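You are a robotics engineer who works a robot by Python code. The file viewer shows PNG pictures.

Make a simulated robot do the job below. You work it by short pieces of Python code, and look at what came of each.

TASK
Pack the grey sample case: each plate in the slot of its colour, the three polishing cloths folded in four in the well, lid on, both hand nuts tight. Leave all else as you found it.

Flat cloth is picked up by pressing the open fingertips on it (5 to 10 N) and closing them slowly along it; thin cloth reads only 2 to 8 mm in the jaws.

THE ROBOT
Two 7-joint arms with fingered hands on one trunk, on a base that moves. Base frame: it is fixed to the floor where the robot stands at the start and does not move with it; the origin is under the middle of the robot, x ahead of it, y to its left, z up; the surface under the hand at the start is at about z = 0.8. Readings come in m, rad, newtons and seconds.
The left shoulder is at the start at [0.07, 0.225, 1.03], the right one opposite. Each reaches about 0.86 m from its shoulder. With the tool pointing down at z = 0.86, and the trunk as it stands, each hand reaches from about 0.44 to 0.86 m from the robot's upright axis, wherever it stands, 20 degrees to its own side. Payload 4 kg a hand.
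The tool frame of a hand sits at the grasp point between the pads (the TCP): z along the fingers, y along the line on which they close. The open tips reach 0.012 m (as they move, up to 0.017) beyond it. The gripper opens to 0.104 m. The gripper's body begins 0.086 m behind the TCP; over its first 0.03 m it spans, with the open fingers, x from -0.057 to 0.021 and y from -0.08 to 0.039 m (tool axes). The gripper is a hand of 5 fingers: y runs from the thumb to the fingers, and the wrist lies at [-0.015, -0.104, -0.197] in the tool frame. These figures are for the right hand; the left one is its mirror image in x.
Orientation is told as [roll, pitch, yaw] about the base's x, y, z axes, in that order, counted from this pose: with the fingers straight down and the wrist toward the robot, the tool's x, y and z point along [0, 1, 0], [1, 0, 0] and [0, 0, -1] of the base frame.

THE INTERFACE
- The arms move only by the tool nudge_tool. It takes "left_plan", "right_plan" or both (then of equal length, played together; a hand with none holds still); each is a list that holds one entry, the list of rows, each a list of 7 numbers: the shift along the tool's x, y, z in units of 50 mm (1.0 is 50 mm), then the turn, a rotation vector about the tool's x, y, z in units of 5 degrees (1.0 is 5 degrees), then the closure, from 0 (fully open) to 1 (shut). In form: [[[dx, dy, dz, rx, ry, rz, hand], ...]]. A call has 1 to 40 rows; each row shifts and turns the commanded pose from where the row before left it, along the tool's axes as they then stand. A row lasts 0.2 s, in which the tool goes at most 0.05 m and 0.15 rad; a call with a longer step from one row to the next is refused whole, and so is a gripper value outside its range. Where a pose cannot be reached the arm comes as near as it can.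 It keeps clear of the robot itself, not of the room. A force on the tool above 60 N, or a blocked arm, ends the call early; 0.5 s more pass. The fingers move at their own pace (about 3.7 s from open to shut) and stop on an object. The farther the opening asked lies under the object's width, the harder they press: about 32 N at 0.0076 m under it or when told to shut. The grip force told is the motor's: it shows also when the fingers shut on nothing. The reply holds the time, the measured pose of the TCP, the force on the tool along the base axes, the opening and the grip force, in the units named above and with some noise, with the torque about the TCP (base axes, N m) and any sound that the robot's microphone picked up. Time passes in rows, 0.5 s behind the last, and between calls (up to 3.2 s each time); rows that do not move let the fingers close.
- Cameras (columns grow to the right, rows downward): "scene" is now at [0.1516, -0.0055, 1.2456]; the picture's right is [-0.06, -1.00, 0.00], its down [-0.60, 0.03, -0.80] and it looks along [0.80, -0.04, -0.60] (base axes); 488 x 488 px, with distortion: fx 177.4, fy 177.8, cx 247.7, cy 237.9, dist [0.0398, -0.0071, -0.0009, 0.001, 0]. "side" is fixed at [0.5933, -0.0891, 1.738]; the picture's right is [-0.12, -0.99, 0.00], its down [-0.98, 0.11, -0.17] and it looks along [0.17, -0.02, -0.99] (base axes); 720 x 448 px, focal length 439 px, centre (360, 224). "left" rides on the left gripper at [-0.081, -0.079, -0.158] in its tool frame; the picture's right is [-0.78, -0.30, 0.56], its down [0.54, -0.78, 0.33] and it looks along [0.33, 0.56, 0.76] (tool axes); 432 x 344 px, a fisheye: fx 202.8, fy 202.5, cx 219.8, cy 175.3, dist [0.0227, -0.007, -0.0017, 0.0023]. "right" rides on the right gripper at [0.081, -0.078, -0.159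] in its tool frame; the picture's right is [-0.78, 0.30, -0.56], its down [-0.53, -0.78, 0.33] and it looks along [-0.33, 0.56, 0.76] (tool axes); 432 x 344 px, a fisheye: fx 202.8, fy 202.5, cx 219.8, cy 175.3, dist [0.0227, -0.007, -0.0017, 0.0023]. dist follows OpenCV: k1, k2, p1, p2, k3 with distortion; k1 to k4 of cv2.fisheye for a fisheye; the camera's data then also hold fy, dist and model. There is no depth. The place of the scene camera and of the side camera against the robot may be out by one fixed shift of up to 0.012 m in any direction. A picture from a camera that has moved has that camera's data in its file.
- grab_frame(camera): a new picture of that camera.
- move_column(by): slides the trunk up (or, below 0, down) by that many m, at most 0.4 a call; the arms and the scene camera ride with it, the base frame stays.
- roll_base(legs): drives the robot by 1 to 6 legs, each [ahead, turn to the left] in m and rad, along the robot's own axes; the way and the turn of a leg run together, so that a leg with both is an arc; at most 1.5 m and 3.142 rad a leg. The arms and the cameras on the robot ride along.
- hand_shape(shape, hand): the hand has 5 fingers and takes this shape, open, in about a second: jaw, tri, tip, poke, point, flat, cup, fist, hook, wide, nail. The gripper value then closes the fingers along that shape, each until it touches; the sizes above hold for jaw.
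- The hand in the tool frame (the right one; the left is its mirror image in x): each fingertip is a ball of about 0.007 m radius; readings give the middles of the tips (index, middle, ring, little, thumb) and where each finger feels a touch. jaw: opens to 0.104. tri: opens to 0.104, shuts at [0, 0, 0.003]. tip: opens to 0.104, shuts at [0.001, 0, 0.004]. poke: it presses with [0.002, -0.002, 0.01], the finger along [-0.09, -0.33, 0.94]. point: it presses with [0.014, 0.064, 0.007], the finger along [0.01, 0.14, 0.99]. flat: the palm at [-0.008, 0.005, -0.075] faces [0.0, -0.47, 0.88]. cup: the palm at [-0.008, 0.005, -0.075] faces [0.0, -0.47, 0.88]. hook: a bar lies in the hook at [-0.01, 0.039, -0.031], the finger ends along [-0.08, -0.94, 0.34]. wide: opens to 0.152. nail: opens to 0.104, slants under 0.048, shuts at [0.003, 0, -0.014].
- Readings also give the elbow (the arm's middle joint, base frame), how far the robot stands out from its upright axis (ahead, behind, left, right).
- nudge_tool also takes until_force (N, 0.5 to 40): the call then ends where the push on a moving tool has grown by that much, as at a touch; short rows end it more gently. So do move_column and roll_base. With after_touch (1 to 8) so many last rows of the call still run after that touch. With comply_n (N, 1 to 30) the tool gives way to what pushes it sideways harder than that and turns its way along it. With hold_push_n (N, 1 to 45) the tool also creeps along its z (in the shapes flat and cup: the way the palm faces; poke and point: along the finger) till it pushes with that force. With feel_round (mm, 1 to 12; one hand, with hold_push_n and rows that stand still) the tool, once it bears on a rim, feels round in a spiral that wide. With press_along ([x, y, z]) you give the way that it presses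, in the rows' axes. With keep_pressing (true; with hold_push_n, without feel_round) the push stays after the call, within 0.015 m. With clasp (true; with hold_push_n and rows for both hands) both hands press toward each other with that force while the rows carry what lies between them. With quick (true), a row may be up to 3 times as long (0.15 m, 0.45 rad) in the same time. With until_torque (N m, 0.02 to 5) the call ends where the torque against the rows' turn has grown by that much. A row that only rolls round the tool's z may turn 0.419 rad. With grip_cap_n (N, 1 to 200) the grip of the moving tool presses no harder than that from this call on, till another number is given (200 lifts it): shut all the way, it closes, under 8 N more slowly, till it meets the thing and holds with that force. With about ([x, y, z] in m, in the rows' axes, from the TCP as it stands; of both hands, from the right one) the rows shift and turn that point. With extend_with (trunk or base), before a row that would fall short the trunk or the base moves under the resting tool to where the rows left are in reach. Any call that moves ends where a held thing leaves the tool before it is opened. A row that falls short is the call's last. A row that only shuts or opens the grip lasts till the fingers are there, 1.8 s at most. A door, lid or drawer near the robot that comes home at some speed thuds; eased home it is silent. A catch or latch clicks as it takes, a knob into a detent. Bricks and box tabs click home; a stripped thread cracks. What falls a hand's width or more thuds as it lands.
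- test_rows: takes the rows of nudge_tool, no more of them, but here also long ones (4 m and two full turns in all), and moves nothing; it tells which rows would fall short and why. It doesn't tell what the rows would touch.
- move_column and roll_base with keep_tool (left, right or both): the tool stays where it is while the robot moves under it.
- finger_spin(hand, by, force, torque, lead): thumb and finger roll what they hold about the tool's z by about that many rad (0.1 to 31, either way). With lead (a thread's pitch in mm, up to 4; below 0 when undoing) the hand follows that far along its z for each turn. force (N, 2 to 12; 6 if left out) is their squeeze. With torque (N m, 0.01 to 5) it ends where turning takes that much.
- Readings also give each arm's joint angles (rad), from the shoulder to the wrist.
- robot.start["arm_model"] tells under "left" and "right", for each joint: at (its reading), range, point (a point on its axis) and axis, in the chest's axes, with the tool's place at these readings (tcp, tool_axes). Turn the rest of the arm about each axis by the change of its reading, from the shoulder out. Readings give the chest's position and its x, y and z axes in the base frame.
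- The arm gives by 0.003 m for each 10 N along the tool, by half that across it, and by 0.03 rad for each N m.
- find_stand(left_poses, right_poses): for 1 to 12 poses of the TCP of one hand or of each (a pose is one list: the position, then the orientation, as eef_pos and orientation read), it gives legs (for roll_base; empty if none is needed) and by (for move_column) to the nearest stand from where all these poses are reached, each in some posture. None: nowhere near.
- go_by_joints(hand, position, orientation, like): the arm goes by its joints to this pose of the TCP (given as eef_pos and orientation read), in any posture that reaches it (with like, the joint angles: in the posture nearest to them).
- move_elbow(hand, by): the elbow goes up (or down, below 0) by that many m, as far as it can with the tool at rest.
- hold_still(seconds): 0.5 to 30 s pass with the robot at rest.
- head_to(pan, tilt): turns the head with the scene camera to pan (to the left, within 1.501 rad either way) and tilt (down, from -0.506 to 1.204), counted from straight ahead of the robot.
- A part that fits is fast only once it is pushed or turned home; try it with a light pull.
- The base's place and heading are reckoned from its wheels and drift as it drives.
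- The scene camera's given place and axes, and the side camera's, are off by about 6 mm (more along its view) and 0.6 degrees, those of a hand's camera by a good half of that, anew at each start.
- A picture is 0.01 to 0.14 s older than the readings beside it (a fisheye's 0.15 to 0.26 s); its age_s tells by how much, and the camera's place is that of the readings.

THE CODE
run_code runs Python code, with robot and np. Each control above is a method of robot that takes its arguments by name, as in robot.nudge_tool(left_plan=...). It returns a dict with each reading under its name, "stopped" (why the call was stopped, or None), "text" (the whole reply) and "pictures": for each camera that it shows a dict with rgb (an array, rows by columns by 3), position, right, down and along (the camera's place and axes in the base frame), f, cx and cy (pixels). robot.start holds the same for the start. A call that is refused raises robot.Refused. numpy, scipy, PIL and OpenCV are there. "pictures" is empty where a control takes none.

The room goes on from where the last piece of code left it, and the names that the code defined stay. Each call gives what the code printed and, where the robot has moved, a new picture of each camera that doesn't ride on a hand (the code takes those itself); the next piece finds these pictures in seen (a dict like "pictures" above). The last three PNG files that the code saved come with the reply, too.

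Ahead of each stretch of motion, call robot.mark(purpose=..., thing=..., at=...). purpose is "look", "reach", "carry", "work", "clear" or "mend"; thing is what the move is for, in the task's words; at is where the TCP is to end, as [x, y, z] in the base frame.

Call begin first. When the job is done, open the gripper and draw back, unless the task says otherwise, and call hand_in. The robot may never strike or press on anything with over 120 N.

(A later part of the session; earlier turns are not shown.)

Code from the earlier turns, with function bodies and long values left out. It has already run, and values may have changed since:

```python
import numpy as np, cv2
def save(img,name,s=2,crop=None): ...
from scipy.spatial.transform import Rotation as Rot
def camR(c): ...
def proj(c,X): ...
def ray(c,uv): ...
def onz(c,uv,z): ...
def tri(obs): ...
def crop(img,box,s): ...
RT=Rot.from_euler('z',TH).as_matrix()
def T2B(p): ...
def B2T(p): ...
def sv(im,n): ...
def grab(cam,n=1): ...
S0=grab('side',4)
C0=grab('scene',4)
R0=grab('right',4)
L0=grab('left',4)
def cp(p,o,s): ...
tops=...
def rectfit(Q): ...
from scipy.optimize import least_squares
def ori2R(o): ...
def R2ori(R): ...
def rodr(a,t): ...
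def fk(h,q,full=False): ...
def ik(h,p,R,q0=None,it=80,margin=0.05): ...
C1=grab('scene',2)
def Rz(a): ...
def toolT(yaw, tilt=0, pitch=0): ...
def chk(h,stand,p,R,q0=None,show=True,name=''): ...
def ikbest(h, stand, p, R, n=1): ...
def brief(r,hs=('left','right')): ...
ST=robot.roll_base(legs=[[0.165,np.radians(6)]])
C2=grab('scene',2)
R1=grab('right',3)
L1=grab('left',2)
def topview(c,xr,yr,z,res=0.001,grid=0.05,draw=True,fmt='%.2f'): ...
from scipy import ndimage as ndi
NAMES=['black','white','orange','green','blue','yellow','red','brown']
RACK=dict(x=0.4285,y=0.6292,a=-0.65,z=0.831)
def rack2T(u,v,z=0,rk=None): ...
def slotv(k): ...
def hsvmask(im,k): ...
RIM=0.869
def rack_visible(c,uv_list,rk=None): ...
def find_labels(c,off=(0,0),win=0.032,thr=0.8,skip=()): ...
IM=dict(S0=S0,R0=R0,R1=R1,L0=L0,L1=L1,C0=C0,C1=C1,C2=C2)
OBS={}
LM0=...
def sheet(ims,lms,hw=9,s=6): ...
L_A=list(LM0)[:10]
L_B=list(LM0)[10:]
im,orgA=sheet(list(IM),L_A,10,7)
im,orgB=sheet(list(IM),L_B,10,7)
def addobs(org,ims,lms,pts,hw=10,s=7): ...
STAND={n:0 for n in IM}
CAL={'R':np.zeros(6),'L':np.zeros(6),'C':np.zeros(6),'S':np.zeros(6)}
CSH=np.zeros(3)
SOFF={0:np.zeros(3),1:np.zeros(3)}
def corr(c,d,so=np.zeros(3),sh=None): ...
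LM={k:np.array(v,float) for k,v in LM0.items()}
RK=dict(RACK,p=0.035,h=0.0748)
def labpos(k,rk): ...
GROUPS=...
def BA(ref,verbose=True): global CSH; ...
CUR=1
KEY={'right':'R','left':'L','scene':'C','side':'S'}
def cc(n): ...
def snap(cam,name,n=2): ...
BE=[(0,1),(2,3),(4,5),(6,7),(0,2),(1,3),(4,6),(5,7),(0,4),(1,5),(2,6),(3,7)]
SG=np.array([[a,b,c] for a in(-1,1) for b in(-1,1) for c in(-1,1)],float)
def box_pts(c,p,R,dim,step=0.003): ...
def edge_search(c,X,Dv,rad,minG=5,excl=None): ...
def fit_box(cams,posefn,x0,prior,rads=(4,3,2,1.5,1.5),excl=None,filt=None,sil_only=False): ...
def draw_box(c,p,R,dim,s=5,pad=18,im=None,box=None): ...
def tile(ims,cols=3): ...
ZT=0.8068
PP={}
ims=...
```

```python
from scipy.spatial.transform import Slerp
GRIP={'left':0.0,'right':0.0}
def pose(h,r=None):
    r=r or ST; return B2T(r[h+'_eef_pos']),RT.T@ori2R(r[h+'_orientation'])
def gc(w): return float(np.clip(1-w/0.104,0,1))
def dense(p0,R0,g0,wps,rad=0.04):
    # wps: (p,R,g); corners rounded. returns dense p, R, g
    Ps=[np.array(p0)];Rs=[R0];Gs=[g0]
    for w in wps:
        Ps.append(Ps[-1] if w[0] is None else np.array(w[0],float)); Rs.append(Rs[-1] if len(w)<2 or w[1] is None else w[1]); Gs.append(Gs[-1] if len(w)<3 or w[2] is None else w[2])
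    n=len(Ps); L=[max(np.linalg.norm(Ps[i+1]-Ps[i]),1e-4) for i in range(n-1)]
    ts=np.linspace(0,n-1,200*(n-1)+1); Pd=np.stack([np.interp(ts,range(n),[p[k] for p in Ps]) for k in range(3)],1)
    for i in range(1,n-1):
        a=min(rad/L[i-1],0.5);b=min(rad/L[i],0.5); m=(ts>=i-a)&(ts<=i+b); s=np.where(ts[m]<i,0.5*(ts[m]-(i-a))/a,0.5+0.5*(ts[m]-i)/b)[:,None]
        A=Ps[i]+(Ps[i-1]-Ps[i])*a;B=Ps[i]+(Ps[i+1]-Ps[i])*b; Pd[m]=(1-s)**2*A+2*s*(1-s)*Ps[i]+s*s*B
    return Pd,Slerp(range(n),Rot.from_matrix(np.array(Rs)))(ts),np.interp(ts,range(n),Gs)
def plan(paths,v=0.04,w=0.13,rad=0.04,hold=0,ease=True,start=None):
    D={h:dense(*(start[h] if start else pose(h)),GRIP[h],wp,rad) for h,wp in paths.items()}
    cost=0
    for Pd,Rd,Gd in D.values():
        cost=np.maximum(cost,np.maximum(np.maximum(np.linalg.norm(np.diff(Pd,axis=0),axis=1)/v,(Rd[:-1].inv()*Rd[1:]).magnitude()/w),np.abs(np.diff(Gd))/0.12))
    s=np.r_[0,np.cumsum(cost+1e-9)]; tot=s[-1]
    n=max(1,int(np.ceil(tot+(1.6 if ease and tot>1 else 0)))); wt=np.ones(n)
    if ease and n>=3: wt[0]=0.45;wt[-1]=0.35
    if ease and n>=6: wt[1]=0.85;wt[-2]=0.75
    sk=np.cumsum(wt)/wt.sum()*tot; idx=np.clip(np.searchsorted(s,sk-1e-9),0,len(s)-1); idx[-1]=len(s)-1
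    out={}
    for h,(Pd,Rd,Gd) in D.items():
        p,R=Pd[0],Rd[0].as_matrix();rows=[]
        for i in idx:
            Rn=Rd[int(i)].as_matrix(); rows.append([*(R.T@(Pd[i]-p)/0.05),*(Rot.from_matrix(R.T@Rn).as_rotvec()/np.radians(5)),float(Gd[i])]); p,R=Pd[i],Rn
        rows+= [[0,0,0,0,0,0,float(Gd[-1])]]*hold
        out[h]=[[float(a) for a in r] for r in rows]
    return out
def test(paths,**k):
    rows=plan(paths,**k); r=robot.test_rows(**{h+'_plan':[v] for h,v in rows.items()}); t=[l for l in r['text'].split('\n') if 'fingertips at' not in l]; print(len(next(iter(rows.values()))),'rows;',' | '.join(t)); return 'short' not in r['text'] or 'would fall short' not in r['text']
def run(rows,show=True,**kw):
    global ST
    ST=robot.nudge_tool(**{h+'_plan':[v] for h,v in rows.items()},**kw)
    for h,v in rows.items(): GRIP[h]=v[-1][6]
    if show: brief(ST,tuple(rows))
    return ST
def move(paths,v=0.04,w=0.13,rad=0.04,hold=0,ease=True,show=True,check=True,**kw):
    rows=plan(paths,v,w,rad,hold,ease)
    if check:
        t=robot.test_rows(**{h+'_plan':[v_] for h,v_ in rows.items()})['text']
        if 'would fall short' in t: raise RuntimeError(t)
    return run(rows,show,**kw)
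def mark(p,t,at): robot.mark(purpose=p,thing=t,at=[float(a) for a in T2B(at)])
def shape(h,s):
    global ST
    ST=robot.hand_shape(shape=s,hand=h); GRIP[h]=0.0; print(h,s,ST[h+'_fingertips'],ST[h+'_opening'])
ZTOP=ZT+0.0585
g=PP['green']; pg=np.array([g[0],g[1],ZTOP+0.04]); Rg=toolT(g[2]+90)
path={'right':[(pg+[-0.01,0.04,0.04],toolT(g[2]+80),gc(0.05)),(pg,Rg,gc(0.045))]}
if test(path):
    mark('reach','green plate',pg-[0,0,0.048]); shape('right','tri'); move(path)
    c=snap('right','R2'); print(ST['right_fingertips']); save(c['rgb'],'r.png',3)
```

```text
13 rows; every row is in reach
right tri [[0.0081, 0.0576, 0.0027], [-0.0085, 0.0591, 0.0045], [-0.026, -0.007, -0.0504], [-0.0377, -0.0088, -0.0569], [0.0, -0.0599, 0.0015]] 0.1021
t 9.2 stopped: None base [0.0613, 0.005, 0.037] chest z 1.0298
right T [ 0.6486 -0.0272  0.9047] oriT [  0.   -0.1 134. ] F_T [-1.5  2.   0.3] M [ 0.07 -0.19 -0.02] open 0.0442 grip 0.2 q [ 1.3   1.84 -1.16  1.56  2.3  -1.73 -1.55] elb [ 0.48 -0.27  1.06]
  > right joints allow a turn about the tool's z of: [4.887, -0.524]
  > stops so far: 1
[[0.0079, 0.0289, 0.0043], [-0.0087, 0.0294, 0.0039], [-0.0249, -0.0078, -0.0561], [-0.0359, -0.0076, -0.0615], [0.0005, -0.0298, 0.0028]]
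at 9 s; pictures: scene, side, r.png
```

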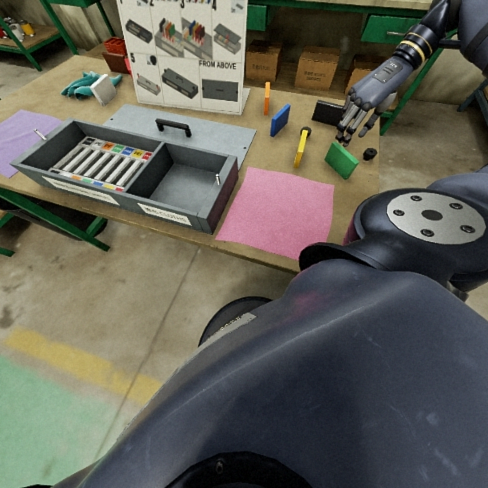

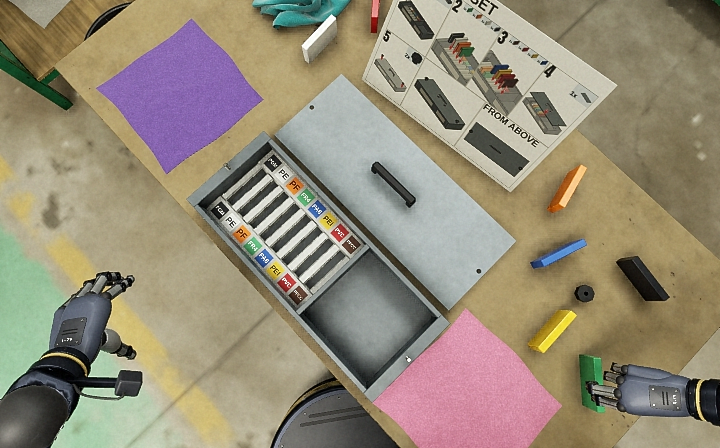

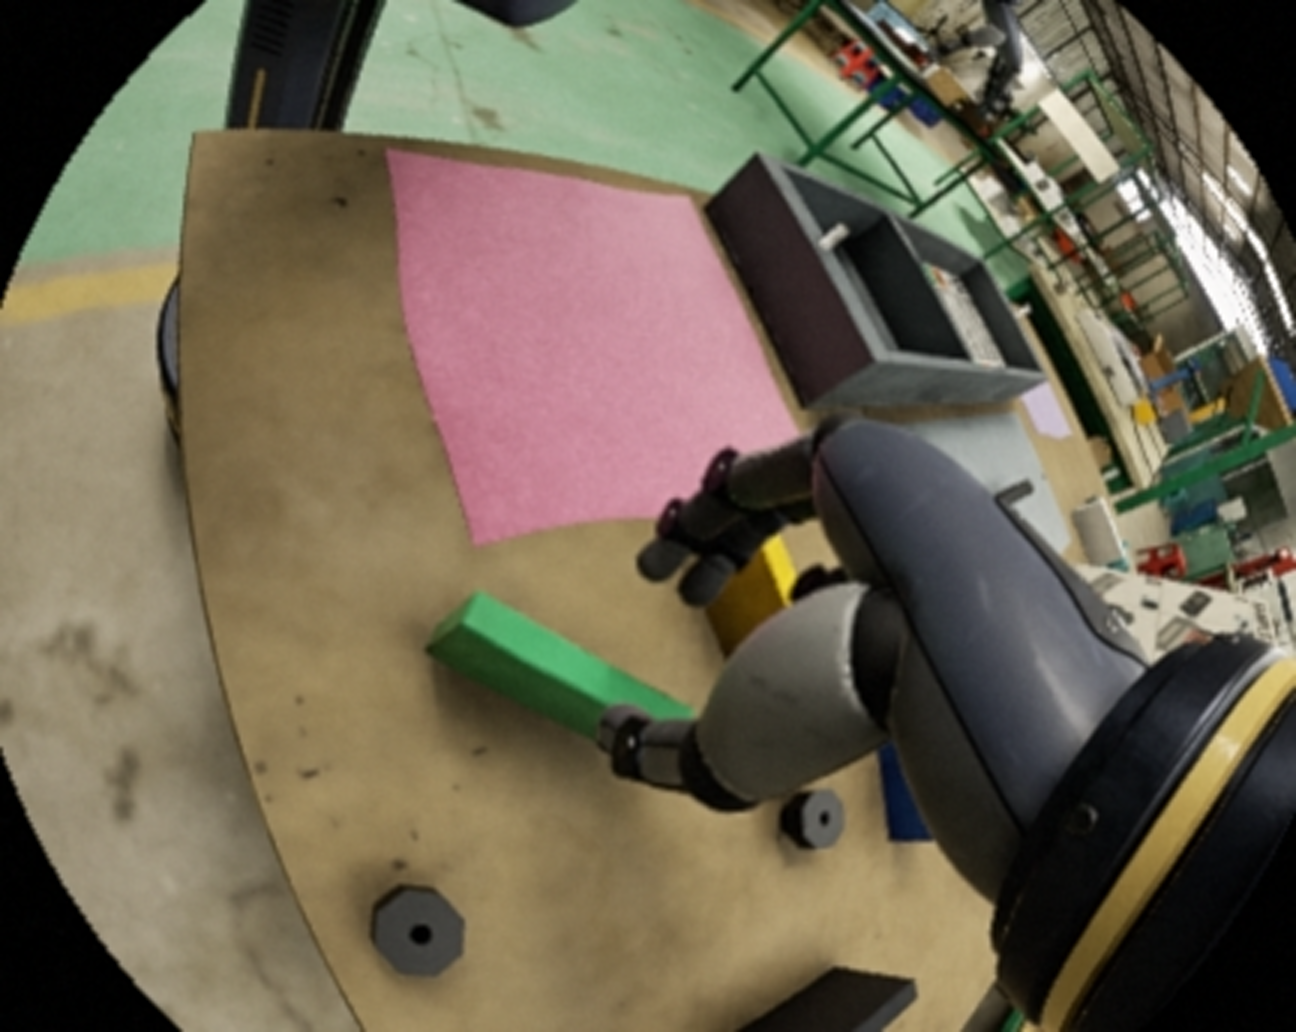

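```python
snap('side','S2',3); snap('scene','C3',3)
LM['nut2']=np.array([0.7205,-0.119,0.829]); LM['pinkFR']=np.array([0.306,-0.022,0.8077]); GROUPS[0].append('pinkFR'); GROUPS.append(['nut1','nut2'])
def sheet(ims,lms,hw=10,s=7):
    rows=[];org={}
    for n in ims:
        c=cc(n);row=[]; pad=np.pad(c['rgb'],((40,40),(40,40),(0,0)))
        for k in lms:
            uv=proj(c,T2B(LM[k]))[0]; x0,y0=int(round(uv[0]))-hw,int(round(uv[1]))-hw; org[n,k]=(x0,y0)
            H,W=c['rgb'].shape[:2]
            if x0<-hw or y0<-hw or x0+hw>W or y0+hw>H: t=np.zeros((2*hw*s,2*hw*s,3),np.uint8)
            else: t=crop(pad,(x0+40,y0+40,x0+40+2*hw,y0+40+2*hw),s)
            t=t.copy(); t[0]=255;t[:,0]=255; cv2.putText(t,n+' '+k,(2,10),0,0.35,(255,255,0),1); row.append(t)
        rows.append(np.hstack(row))
    return np.vstack(rows),org
ims_=['R2','S2','C3'];lms_=['pinkBR','pinkFL','pinkFR','cFR','cBR','cBL','studR','nut1','nut2','purBR']
im,org=sheet(ims_,lms_); sv(im,'a.png')
```

```text
at 9 s; pictures: a.png
```

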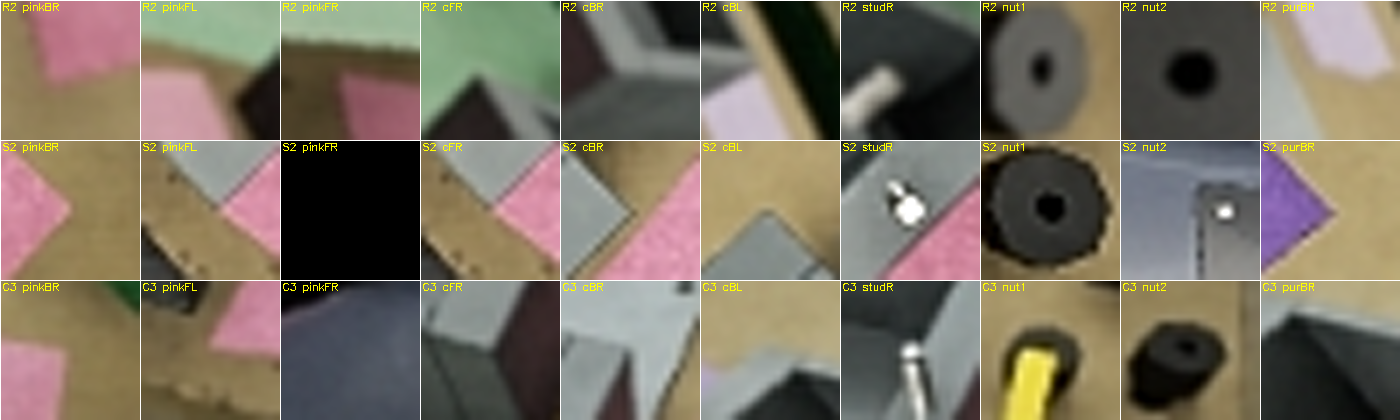

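```python
addobs(org,ims_,lms_,[(47,85),(200,68),(339,73),(478,75),(617,76),(889,79),(1042,69),(1191,74),(70,208),(495,206),(636,212),(909,208),(1050,207),(1335,213),(67,350),(208,349),(497,350),(630,348),(911,352),(1186,347)])
OBS['S0']['nut2']=cp((689,1195),(510,150),5); OBS['C0']['pinkFR']=cp((596,381),(320,400),7); OBS['C1']['pinkFR']=cp((1184-840,136),(250,230),7)
BA(1)
ZT=LM['pinkBL'][2]-0.001
def handmask(c,h):
    # rough static mask of the hand in its own camera
    m=np.zeros(c['rgb'].shape[:2],np.uint8)
    poly=np.array([(432,205),(380,215),(330,160),(285,135),(235,145),(205,180),(200,235),(196,250),(215,268),(250,275),(297,252),(330,305),(345,344),(432,344)])
    if h=='left': poly=np.c_[439-poly[:,0],poly[:,1]]
    cv2.fillPoly(m,[poly.astype(np.int32)],1); return m>0
for k in PP:
    cams=[cc('S0'),cc('C1')]+([cc('C0')] if k!='black' else []); ex=[None]*len(cams)
    if k=='green': cams.append(cc('R2')); ex.append(handmask(cams[-1],'right'))
    fn=lambda x:(np.array([x[0],x[1],ZT+x[5]/2]),Rz(x[2]),x[3:6])
    x,info=fit_box(cams,fn,[*PP[k],0.1,0.014,0.06],np.array([.005,.005,3,.003,.002,.003]),rads=(3,2,1.5,1.5,1.2),excl=ex); print(k,x,info['n'],info['inl']); PP[k]=x[:3]
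    if k=='green': sv(tile([draw_box(c,*fn(x),s=6,pad=8)[0] for c in cams],2),'a.png')
```

```text
R [ 0.0011 -0.0011  0.0028  0.0054 -0.0027  0.0038] +- [0.0015 0.0011 0.0018 0.0018 0.002  0.0017]
L [ 0.001   0.0026 -0.0017  0.0003  0.0029  0.0061] +- [0.0017 0.0017 0.002  0.0024 0.0024 0.0024]
C [ 0.0008 -0.0046 -0.0009  0.0012 -0.001   0.006 ] +- [0.0025 0.0024 0.0026 0.0017 0.0014 0.0016]
S [ 0.0026  0.     -0.0086  0.0001  0.0029  0.0026] +- [0.0032 0.0036 0.0027 0.0039 0.0031 0.0019]
sh [-0.0027 -0.0032  0.0058] soff {0: array([-0.0011, -0.0009,  0.0008]), 1: array([0., 0., 0.])}
{'x': 0.4319, 'y': 0.6258, 'a': -0.8896, 'z': 0.8333, 'p': 0.035, 'h': 0.0748} +- [0.0013 0.0013 0.1866 0.0022 0.0001 0.0003]
holeL [0.6629 0.7906 0.8098]; holeR [0.6599 0.2729 0.8098]; lidBL [0.7679 0.8029 0.8099]; lidBR [0.7646 0.2601 0.8098]; studL [0.4343 0.7849 0.9071]; studR [0.4254 0.2667 0.9065]; cFL [0.33   0.798  0.8796]; cBL [0.5402 0.7956 0.8792]; cFR [0.3205 0.2572 0.8793]; cBR [0.5304 0.254  0.8796]; pinkBL [0.5844 0.2391 0.8058]; pinkBR [ 0.5802 -0.0321  0.8053]; pinkFL [0.3076 0.2454 0.8056]; purFL [0.3447 1.1741 0.8056]; purFR [0.3272 0.9039 0.8055]; purBL [0.6163 1.1544 0.8056]; purBR [0.5994 0.8844 0.8056]; nut1 [0.7774 0.0888 0.8308]; cardBR [0.8361 0.3409 0.8083]; nut2 [ 0.7215 -0.1191  0.8309]; pinkFR [ 0.3064 -0.025   0.8056]; 
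{'S0': 0.16, 'R0': 0.35, 'R1': 0.24, 'L0': 0.24, 'L1': 0.23, 'C0': 0.17, 'C1': 0.31, 'C2': 0.33, 'R2': 0.38, 'S2': 0.27, 'C3': 0.21}
[('R0', 'cFR', [1.1, 0.5]), ('C2', 'cBL', [-1.4, -0.1]), ('R2', 'studR', [1.3, -0.5])]
orange [ 0.9152  0.2626 12.788   0.0992  0.0141  0.0599] 503 0.89
blue [  0.7974   0.1844 -18.6024   0.0987   0.0139   0.0586] 493 0.97
black [ 0.8815  0.0284 79.0001  0.0991  0.0148  0.0576] 332 0.92
yellow [0.6699 0.0918 0.6272 0.0996 0.0149 0.0579] 501 0.84
green [ 0.6506 -0.0303 43.9418  0.0992  0.0143  0.0585] 607 0.96
at 9 s; pictures: a.png
```

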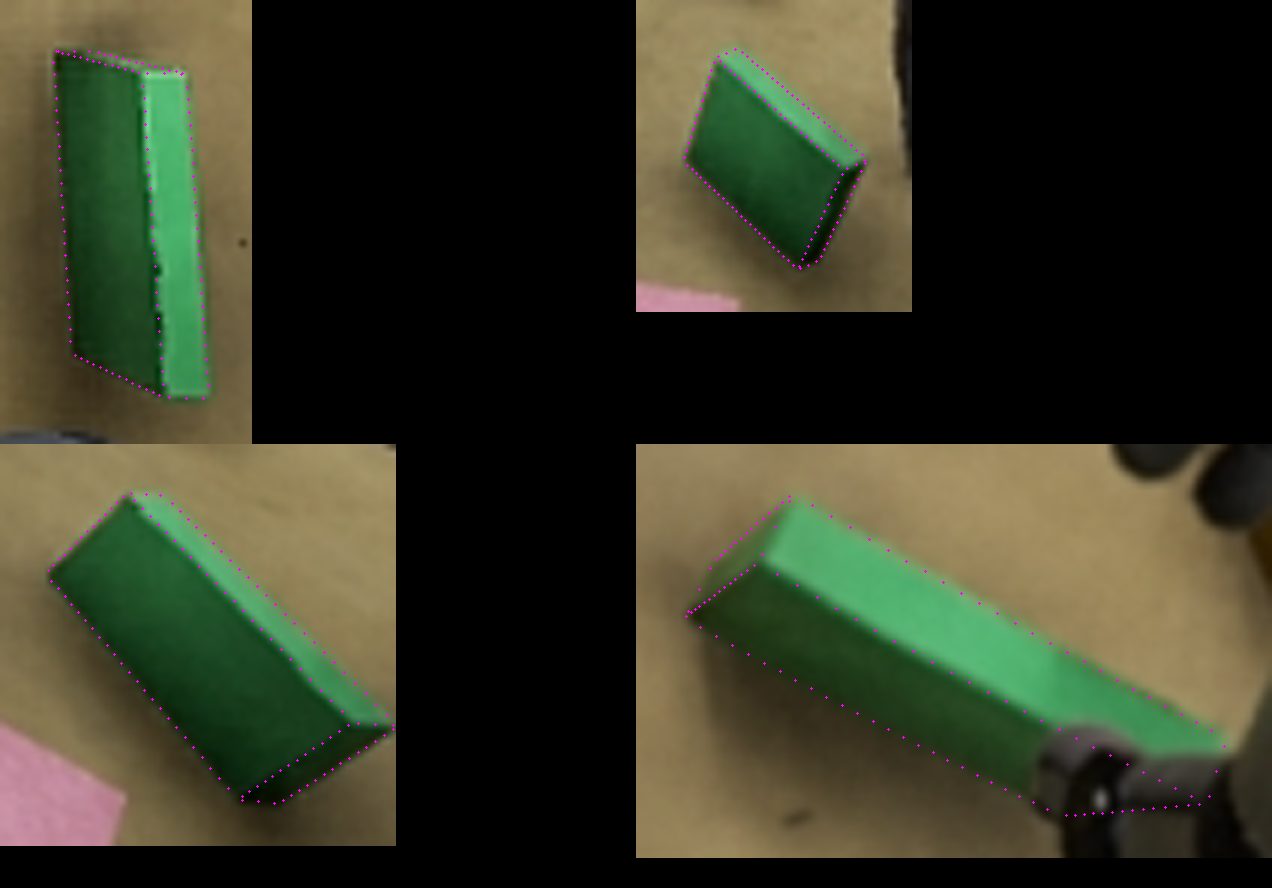

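```python
PH=0.059; DIM=np.array([0.0995,0.014,PH]); ZTOP=ZT+PH
def close(h,cap=20,n=2,g=1.0,**kw):
    return run({h:[[0,0,0,0,0,0,g]]*n},grip_cap_n=cap,**kw)
g=PP['green']; pg=np.array([g[0],g[1],ZTOP-0.008])
mark('reach','green plate',pg)
rows=plan({'right':[(pg,toolT(g[2]+90),gc(0.032))]},v=0.025); rows['right']+=[[0,0,0,0,0,0,1.0]]*2
run(rows,grip_cap_n=20); print(ST['text'])
c=snap('right','R3'); save(c['rgb'],'r.png',3)
```

```text
t 12.3 stopped: None base [0.0613, 0.005, 0.037] chest z 1.0298
right T [ 0.6509 -0.0302  0.8557] oriT [  0.1   0.  133.9] F_T [-0.8  1.5  1.5] M [ 0.07 -0.36  0.07] open 0.0085 grip 19.8 q [ 1.26  1.86 -1.29  1.57  2.3  -1.61 -1.66] elb [ 0.48 -0.27  1.06]
  > left_mean force: [0.21, 0.5, 1.17]
  > right_mean force: [0.9, 1.65, 1.45]
  > right_touch: [[0.0095, 0.0058, 0.004], [-0.0103, 0.0063, 0.0044], -, -, [0.0002, -0.0095, 0.0034]]
  > right joints allow a turn about the tool's z of: [1.571, -0.698]
  > stops so far: 1
clock: 12.3
left_eef_pos: [0.6102, 0.2795, 1.0213]
left_orientation: [-0.002, 0.0, 0.04]
left_wrist_force: [0.1, 0.4, 0.9]
left_mean force: [0.21, 0.5, 1.17]
left_moment: [-0.13, -0.02, 0.18]
left_opening: 0.1036
left_grasp_force: 0.1
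left_shape: jaw
left_fingertips: [[-0.0056, 0.0583, 0.0034], [0.0108, 0.0592, 0.0044], [0.0282, 0.0606, -0.0003], [0.0426, 0.0573, -0.0192], [-0.0004, -0.0581, 0.002]]
left_joint angles: [1.611, 0.895, -1.014, 1.787, 1.225, -1.703, 0.766]
left_elbow: [0.33, 0.484, 1.049]
right_eef_pos: [0.3769, -0.5315, 0.8557]
right_orientation: [0.002, 0.0, 1.429]
right_wrist_force: [0.7, 1.5, 1.5]
right_mean force: [0.9, 1.65, 1.45]
right_moment: [-0.24, -0.27, 0.07]
right_opening: 0.0085
right_grasp_force: 19.8
right_shape: tri
right_fingertips: [[0.01, 0.0106, 0.004], [-0.0097, 0.0111, 0.0041], [-0.0257, -0.0073, -0.0627], [-0.0356, -0.0084, -0.0675], [0.0, -0.013, 0.0032]]
right_touch: [[0.0095, 0.0058, 0.004], [-0.0103, 0.0063, 0.0044], -, -, [0.0002, -0.0095, 0.0034]]
right_joint angles: [1.257, 1.859, -1.29, 1.574, 2.302, -1.611, -1.658]
right_elbow: [0.08, -0.545, 1.058]
right joints allow a turn about the tool's z of: [1.571, -0.698]
trunk travel left (down, up): [-0.525, 0.415]
robot x, y, heading: [0.0613, 0.005, 0.037]
stands out: [0.64, 0.27, 0.55, 0.71]
chest position: [0.0596, 0.0009, 1.0298]
chest axes: [[0.9993, 0.0382, -0.0001], [-0.0382, 0.9993, 0.0002], [0.0001, -0.0002, 1.0]]
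head pan, tilt: [-0.651, 1.1]
stops so far: 1
at 12 s; pictures: scene, side, r.png
```

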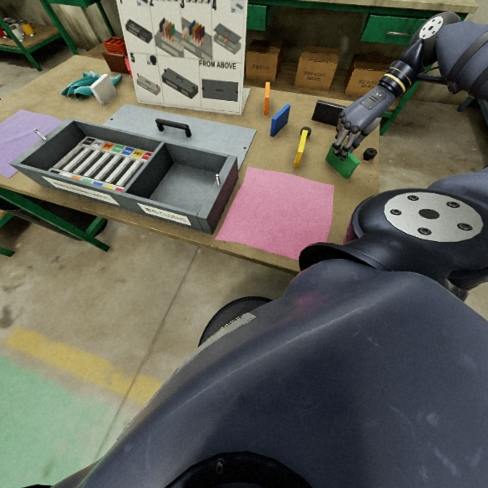

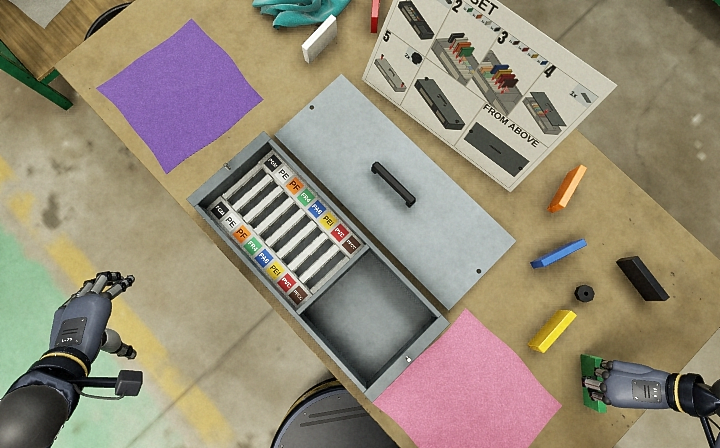

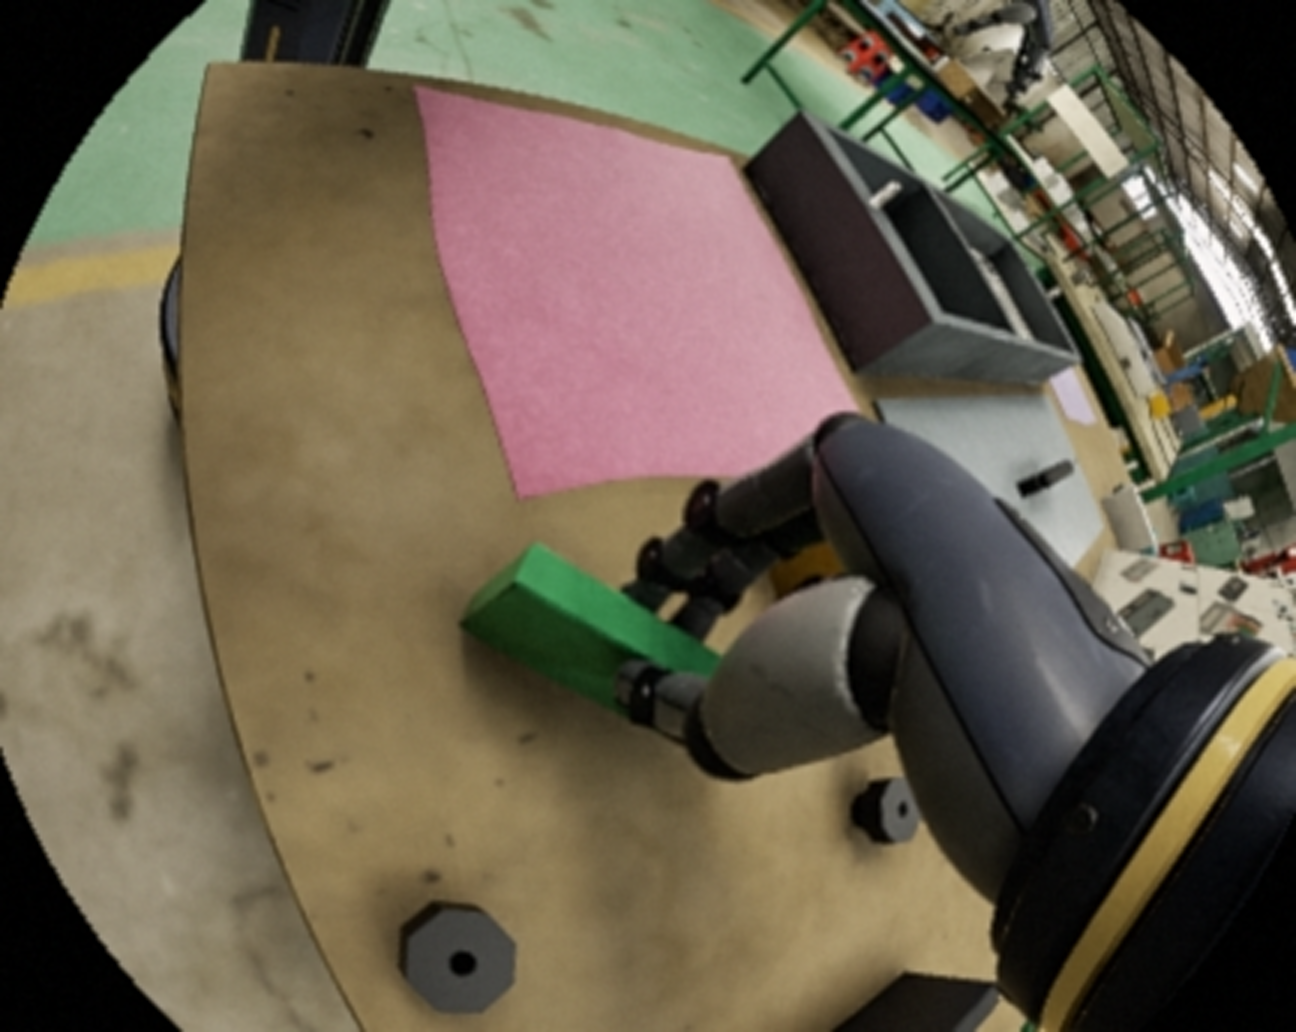

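```python
def slot(k): return rack2T(0,slotv(k),0,RK)
def carry(h,k,Rs,depth=0.051,gap=0.012,yoff=0.0,zc=0.96,via=None):
    p,R=pose(h); s=slot(k)+[0,yoff,0]; end=s+[0,0,gap+depth]
    wps=[([p[0],p[1],zc-0.01],R)]+([] if via is None else via)+[([s[0],s[1],zc],Rs),(end,Rs)]
    mark('carry',k+' plate',s+[0,0,0.025]); move({h:wps},rad=0.05)
carry('right','green',toolT(90+RK['a']),yoff=0.0015)
c=snap('right','R4',3); save(c['rgb'],'r.png',3); snap('scene','C4',2); print(ST['right_fingertips'],ST['right_touch'])
```

```text
t 18.0 stopped: None base [0.0613, 0.005, 0.037] chest z 1.0314
right T [0.4319 0.6453 0.897 ] oriT [-0.5  0.  89.2] F_T [ 0.1  2.7 -1. ] M [-0.06 -0.11 -0.08] open 0.0073 grip 20.0 q [ 1.56  0.08 -1.28  0.85  1.27 -1.14  0.14] elb [0.46 0.24 1.03]
  > right_touch: [[0.009, 0.0061, 0.0047], [-0.0086, 0.0055, 0.0043], -, -, [0.0012, -0.0096, 0.003]]
  > right joints allow a turn about the tool's z of: [1.222, -0.524]
  > stops so far: 1
[[0.0095, 0.0099, 0.0046], [-0.0091, 0.0105, 0.004], [-0.0255, -0.0044, -0.066], [-0.0371, -0.0051, -0.071], [0.0009, -0.0141, 0.0027]] [[0.009, 0.0061, 0.0047], [-0.0086, 0.0055, 0.0043], None, None, [0.0012, -0.0096, 0.003]]
at 18 s; pictures: scene, side, r.png
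```

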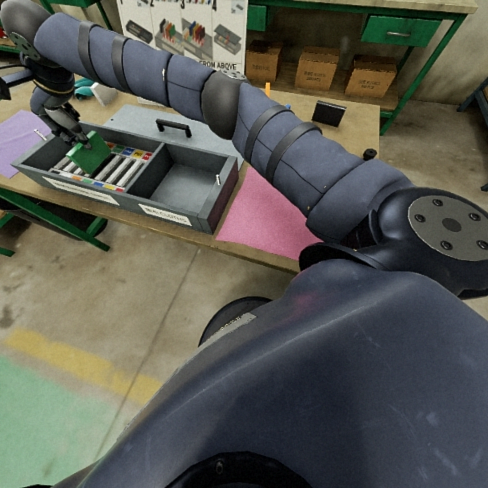

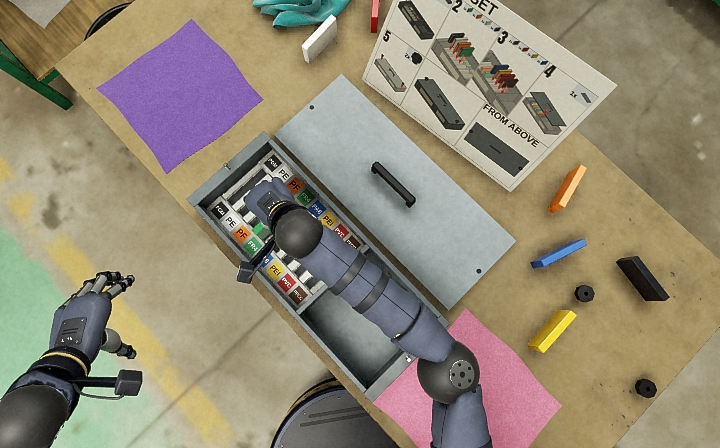

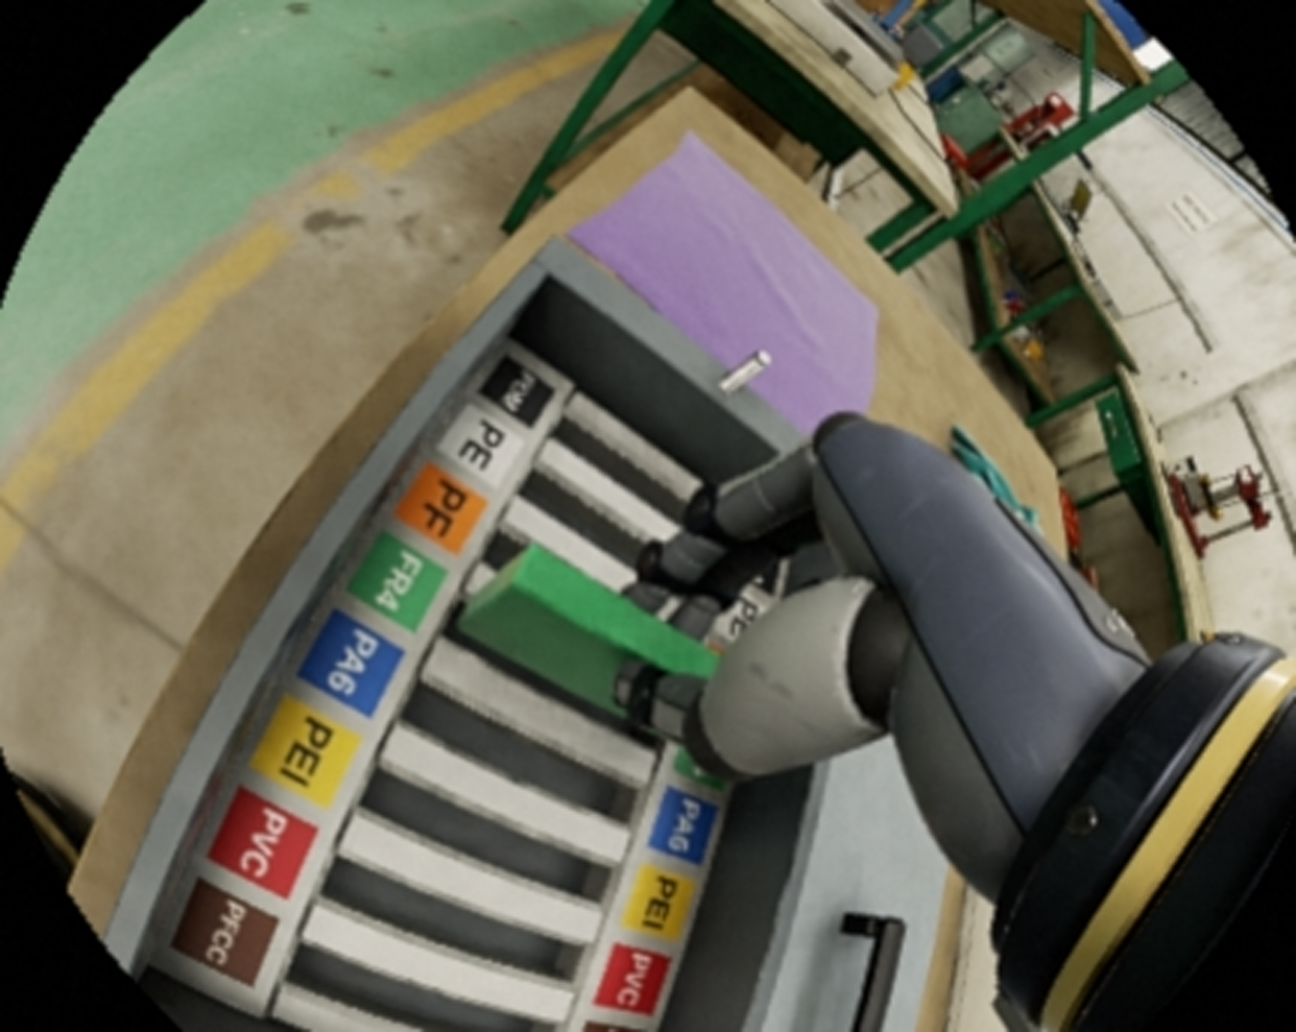

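```python
def find_labels(c,win=0.026,thr=0.05,skip=(),rk=None):
    out={};res=0.0004; rk=rk or RK
    for k in ['orange','green','blue','yellow','red']:
        for row,u in (('b',rk['h']),('f',-rk['h'])):
            if k+'_'+row in skip: continue
            if not rack_visible(c,[(u+a,slotv(k)+b) for a in(-.014,.014) for b in (-.014,.014)],rk): continue
            p=rack2T(u,slotv(k),0,rk)
            xr=(p[0]-win,p[0]+win);yr=(p[1]-win,p[1]+win)
            im=topview(c,xr,yr,p[2],res,draw=False)
            m,Sa=hsvmask(im,k); m&=Sa>90
            if m.sum()<1200: continue
            f=im.astype(np.float32); ch=f-f.mean(2,keepdims=True); col=np.median(ch[m],0)
            sc=ch@col/(col@col); perp=np.linalg.norm(ch-sc[...,None]*col,axis=2)/np.linalg.norm(col)
            sc=np.clip(sc-1.5*np.maximum(perp-0.2,0),0,1).astype(np.float32)
            n=86; t=np.zeros((n,n),np.float32); t[8:78,8:78]=1; t=cv2.GaussianBlur(t,(0,0),2.5)
            w=np.ones((n,n),np.float32); w[22:64,:]=0; w[22:64,:9]=1; w[22:64,-9:]=1
            rr=cv2.matchTemplate(sc,t,cv2.TM_SQDIFF,mask=w)/w.sum(); i,j=np.unravel_index(np.argmin(rr),rr.shape)
            if rr[i,j]>thr or min(i,j)<1 or max(i,j)>rr.shape[0]-2: continue
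            di=0.5*(rr[i-1,j]-rr[i+1,j])/(rr[i-1,j]-2*rr[i,j]+rr[i+1,j]); dj=0.5*(rr[i,j-1]-rr[i,j+1])/(rr[i,j-1]-2*rr[i,j]+rr[i,j+1])
            X=np.array([xr[1]-(i+di+42.5)*res,yr[1]-(j+dj+42.5)*res,p[2]]); out[k+'_'+row]=proj(c,T2B(X))[0]
    return out
def labres(c,d): return {k:np.round((B2T(onz(c,v,RK['z']))[0]-labpos(k,RK))[:2]*1000,1).tolist() for k,v in d.items()}
for n in ['R0','R1','L0','L1','S0','R4','C2']:
    d=find_labels(cc(n)); print(n,labres(cc(n),d)); OBS[n]={**{k:v for k,v in OBS.get(n,{}).items() if '_' not in k},**d}
ims_=['R3','R4'];lms_=['pinkBR','pinkFL','pinkFR','cFR','cBR','studL','nut1','nut2','purFL','cFL']
im,org=sheet(ims_,lms_); sv(im,'a.png')
sv(topview(cc('R4'),(0.32,0.54),(0.47,0.79),RK['z'],0.00025,0.01,fmt='%.2f'),'b.png')
```

```text
R0 {'green_b': [0.3, -0.1], 'green_f': [0.2, -0.6], 'blue_b': [0.3, 0.7], 'blue_f': [0.0, -0.1]}
R1 {'green_b': [0.3, 0.3], 'green_f': [0.4, 0.0], 'blue_b': [0.3, 0.4], 'blue_f': [0.1, 0.0], 'red_f': [0.1, -0.2]}
L0 {'green_b': [-0.0, 0.0], 'blue_b': [-0.1, -0.1]}
L1 {'green_b': [-0.4, 0.1], 'blue_b': [-0.4, -0.2]}
S0 {'green_b': [-0.0, 0.1], 'green_f': [-0.1, 0.1], 'blue_b': [-0.1, -0.1], 'blue_f': [-0.2, 0.1], 'red_b': [-0.2, -0.4], 'red_f': [-0.3, -0.1]}
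R4 {'green_f': [0.6, -0.4], 'blue_b': [1.3, -1.1], 'blue_f': [0.3, -0.8], 'red_f': [0.5, -1.6]}
C2 {}
at 18 s; pictures: a.png, b.png
```

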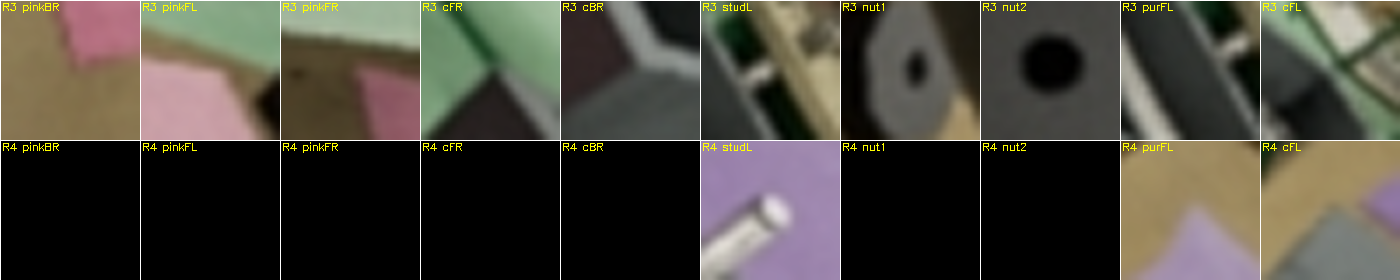

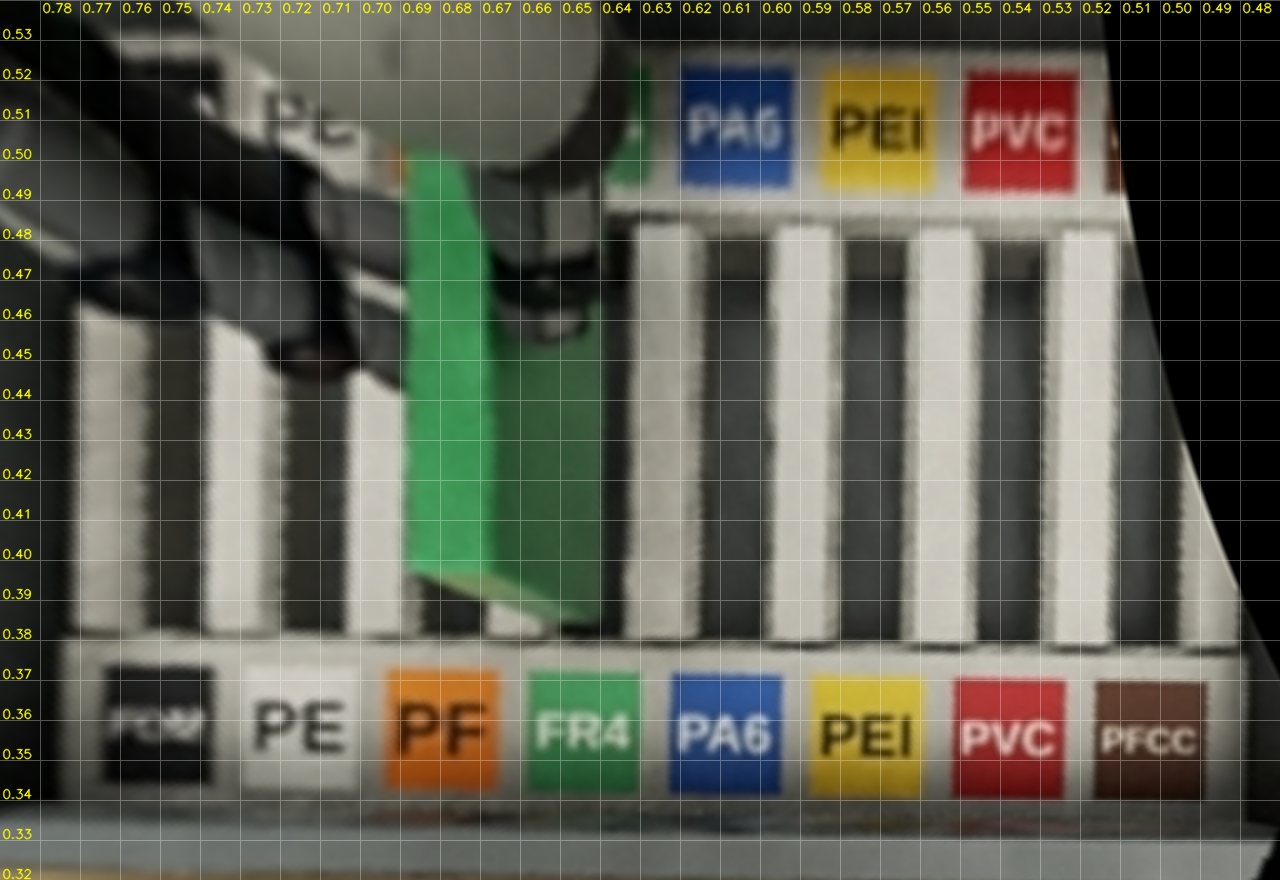

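```python
def find_labels(c,skip=(),rk=None,excl=None,names=None):
    out={}; rk=rk or RK; a=np.radians(rk['a']); ex=np.array([np.cos(a),np.sin(a),0]);ey=np.array([-np.sin(a),np.cos(a),0])
    for k in names or ['black','orange','green','blue','yellow','red','brown']:
        for row,u in (('b',rk['h']),('f',-rk['h'])):
            if k+'_'+row in skip: continue
            if not rack_visible(c,[(u+a_,slotv(k)+b) for a_ in(-.0165,.0165) for b in (-.015,.015)],rk): continue
            p=rack2T(u,slotv(k),0,rk); t=np.linspace(-0.7,0.7,9); pix=np.linalg.norm(proj(c,T2B(p+0.001*ey))-proj(c,T2B(p))); good=True
            for rad in (max(3*pix,1.5),max(1.5*pix,1.0)):
                X=np.vstack([p+s*0.0155*ex+np.outer(t*0.014,ey) for s in(1,-1)]+[p+s*0.014*ey+np.outer(t*0.0155,ex) for s in(1,-1)]); Dv=np.vstack([np.tile(ey,(18,1)),np.tile(ex,(18,1))])
                q,nr,ok=edge_search(c,X,Dv,rad,minG=8,excl=excl)
                if ok.reshape(4,9).sum(1).min()<6: good=False;break
                d=B2T(onz(c,q,p[2]))-X; e=np.r_[d[:18]@ex,d[18:]@ey]; e[~ok]=np.nan; m=np.nanmedian(e.reshape(4,9),1); sd=np.nanmedian(np.abs(e.reshape(4,9)-m[:,None]),1)
                p=p+ex*(m[0]+m[1])/2+ey*(m[2]+m[3])/2
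            if good and abs(m[0]-m[1])<0.0016 and abs(m[2]-m[3])<0.0016 and sd.max()<0.0006: out[k+'_'+row]=proj(c,T2B(p))[0]
    return out
for n in ['R0','R1','L0','L1','S0','R4','C1','C2','C3']:
    d=find_labels(cc(n)); print(n,labres(cc(n),d)); OBS[n]={**{k:v for k,v in OBS.get(n,{}).items() if '_' not in k},**d}
addobs(org,ims_,lms_,[(77,72),(222,71),(355,66),(494,68),(637,67),(917,69),(1052,64),(776,211),(1196,203),(1333,204)])
BA(1); ZT=LM['pinkBL'][2]-0.001
def handmask(c,h):
    m=np.zeros(c['rgb'].shape[:2],np.uint8)
    poly=np.array([(432,205),(380,215),(330,160),(285,135),(235,155),(207,183),(205,198),(222,205),(238,213),(232,222),(203,216),(202,236),(225,252),(245,263),(297,252),(330,305),(345,344),(432,344)])
    if h=='left': poly=np.c_[439-poly[:,0],poly[:,1]]
    cv2.fillPoly(m,[poly.astype(np.int32)],1); return m>0
def inhand(h,names,p0,R0,prior=(.004,.003,.003,3,2,2),rads=(4,3,2,1.5,1.2)):
    cams=[cc(n) for n in names]; ex=[handmask(c,h) if n[0]==KEY[h] else None for c,n in zip(cams,names)]
    top=p0+R0@[0,0,0.018]
    def fn(x):
        R=R0@Rot.from_euler('xyz',np.radians(x[3:6])).as_matrix(); return top+R0@x[:3]-R@[0,0,0.018],R,DIM
    x,info=fit_box(cams,fn,np.zeros(6),np.array(prior),rads=rads,excl=ex); print('fit',x,info)
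    sv(tile([draw_box(c,*fn(x),s=7,pad=14)[0] for c in cams],2),'a.png'); return fn(x)[:2]
def report(p,R,k):
    b=p-R[:,2]*PH/2; print('bottom-slot mm',np.round((b-slot(k))*1000,1),'rpy',np.round(Rot.from_matrix(Rz(-RK['a'])@R).as_euler('xyz',degrees=True),2))
p,R=pose('right'); pp,RR=inhand('right',['R4','C4'],p+[0,-0.0015,0.008-PH/2],Rz(RK['a'])); report(pp,RR,'green')
```

```text
R0 {'green_f': [-0.5, -0.3], 'blue_f': [-0.5, -0.2]}
R1 {'green_b': [0.6, 0.6], 'green_f': [-0.3, 0.1]}
L0 {}
L1 {}
S0 {'black_b': [0.8, 0.4], 'black_f': [-0.2, 0.4], 'green_b': [0.6, 0.1], 'green_f': [-0.6, 0.3], 'blue_b': [0.5, -0.0], 'blue_f': [-0.7, 0.2], 'red_b': [0.3, -0.2], 'red_f': [-0.8, 0.0], 'brown_b': [0.2, -0.4], 'brown_f': [-0.8, -0.1]}
R4 {'black_f': [-0.0, 1.2], 'orange_f': [-0.1, 0.2], 'green_f': [-0.2, -0.3], 'blue_b': [1.9, -0.9], 'blue_f': [-0.2, -0.7], 'yellow_b': [2.1, -1.2], 'yellow_f': [-0.3, -1.0], 'red_b': [1.9, -1.9], 'red_f': [-0.2, -1.5], 'brown_f': [-0.3, -1.8]}
C1 {}
C2 {}
C3 {}
R [ 0.0013 -0.0008  0.0044  0.0065 -0.0034  0.005 ] +- [0.0013 0.0009 0.0017 0.0013 0.0017 0.001 ]
L [ 0.001   0.002  -0.0026 -0.0002  0.0022  0.0075] +- [0.0014 0.0013 0.002  0.0024 0.0023 0.0022]
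C [ 0.0009 -0.0046 -0.0006 -0.     -0.0015  0.0066] +- [0.0025 0.0023 0.0026 0.0016 0.0011 0.0009]
S [ 0.0054 -0.0009 -0.0071 -0.0006  0.      0.0032] +- [0.0027 0.0034 0.0022 0.0037 0.0028 0.0009]
sh [-0.001  -0.0035  0.0061] soff {0: array([-0.0009, -0.0008,  0.0007]), 1: array([0., 0., 0.])}
{'x': 0.4325, 'y': 0.6256, 'a': -0.9692, 'z': 0.8339, 'p': 0.0351, 'h': 0.0752} +- [0.0007 0.0005 0.088  0.0022 0.0001 0.0002]
holeL [0.663  0.7902 0.81  ]; holeR [0.6597 0.2736 0.81  ]; lidBL [0.7678 0.8024 0.8101]; lidBR [0.7641 0.2609 0.81  ]; studL [0.4351 0.7849 0.9074]; studR [0.426  0.2675 0.9066]; cFL [0.3304 0.7981 0.88  ]; cBL [0.5407 0.7952 0.8795]; cFR [0.3213 0.2579 0.8798]; cBR [0.5305 0.2546 0.8799]; pinkBL [0.5844 0.24   0.806 ]; pinkBR [ 0.5806 -0.0309  0.8052]; pinkFL [0.3085 0.2466 0.8059]; purFL [0.3452 1.1746 0.806 ]; purFR [0.3276 0.9041 0.8057]; purBL [0.6167 1.1541 0.8059]; purBR [0.5997 0.884  0.8058]; nut1 [0.7771 0.0898 0.8299]; cardBR [0.8355 0.3414 0.8083]; nut2 [ 0.721  -0.1178  0.8301]; pinkFR [ 0.307  -0.0236  0.8059]; 
{'S0': 0.17, 'R0': 0.39, 'R1': 0.24, 'L0': 0.26, 'L1': 0.23, 'C0': 0.16, 'C1': 0.3, 'C2': 0.32, 'R2': 0.59, 'S2': 0.28, 'C3': 0.2, 'R4': 0.21, 'R3': 0.38}
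[('C2', 'cBL', [-1.4, -0.1]), ('R2', 'studR', [1.7, -0.5])]
fit [ 0.0002 -0.0004 -0.0001 -0.8694 -0.6737  0.3644] {'n': 255, 'inl': 0.86, 'sd': array([0.0001, 0.0002, 0.0002, 0.1727, 0.2159, 0.2254])}
bottom-slot mm [-0.2 -0.5 12.1] rpy [-0.87 -0.67  0.36]
at 18 s; pictures: a.png
```

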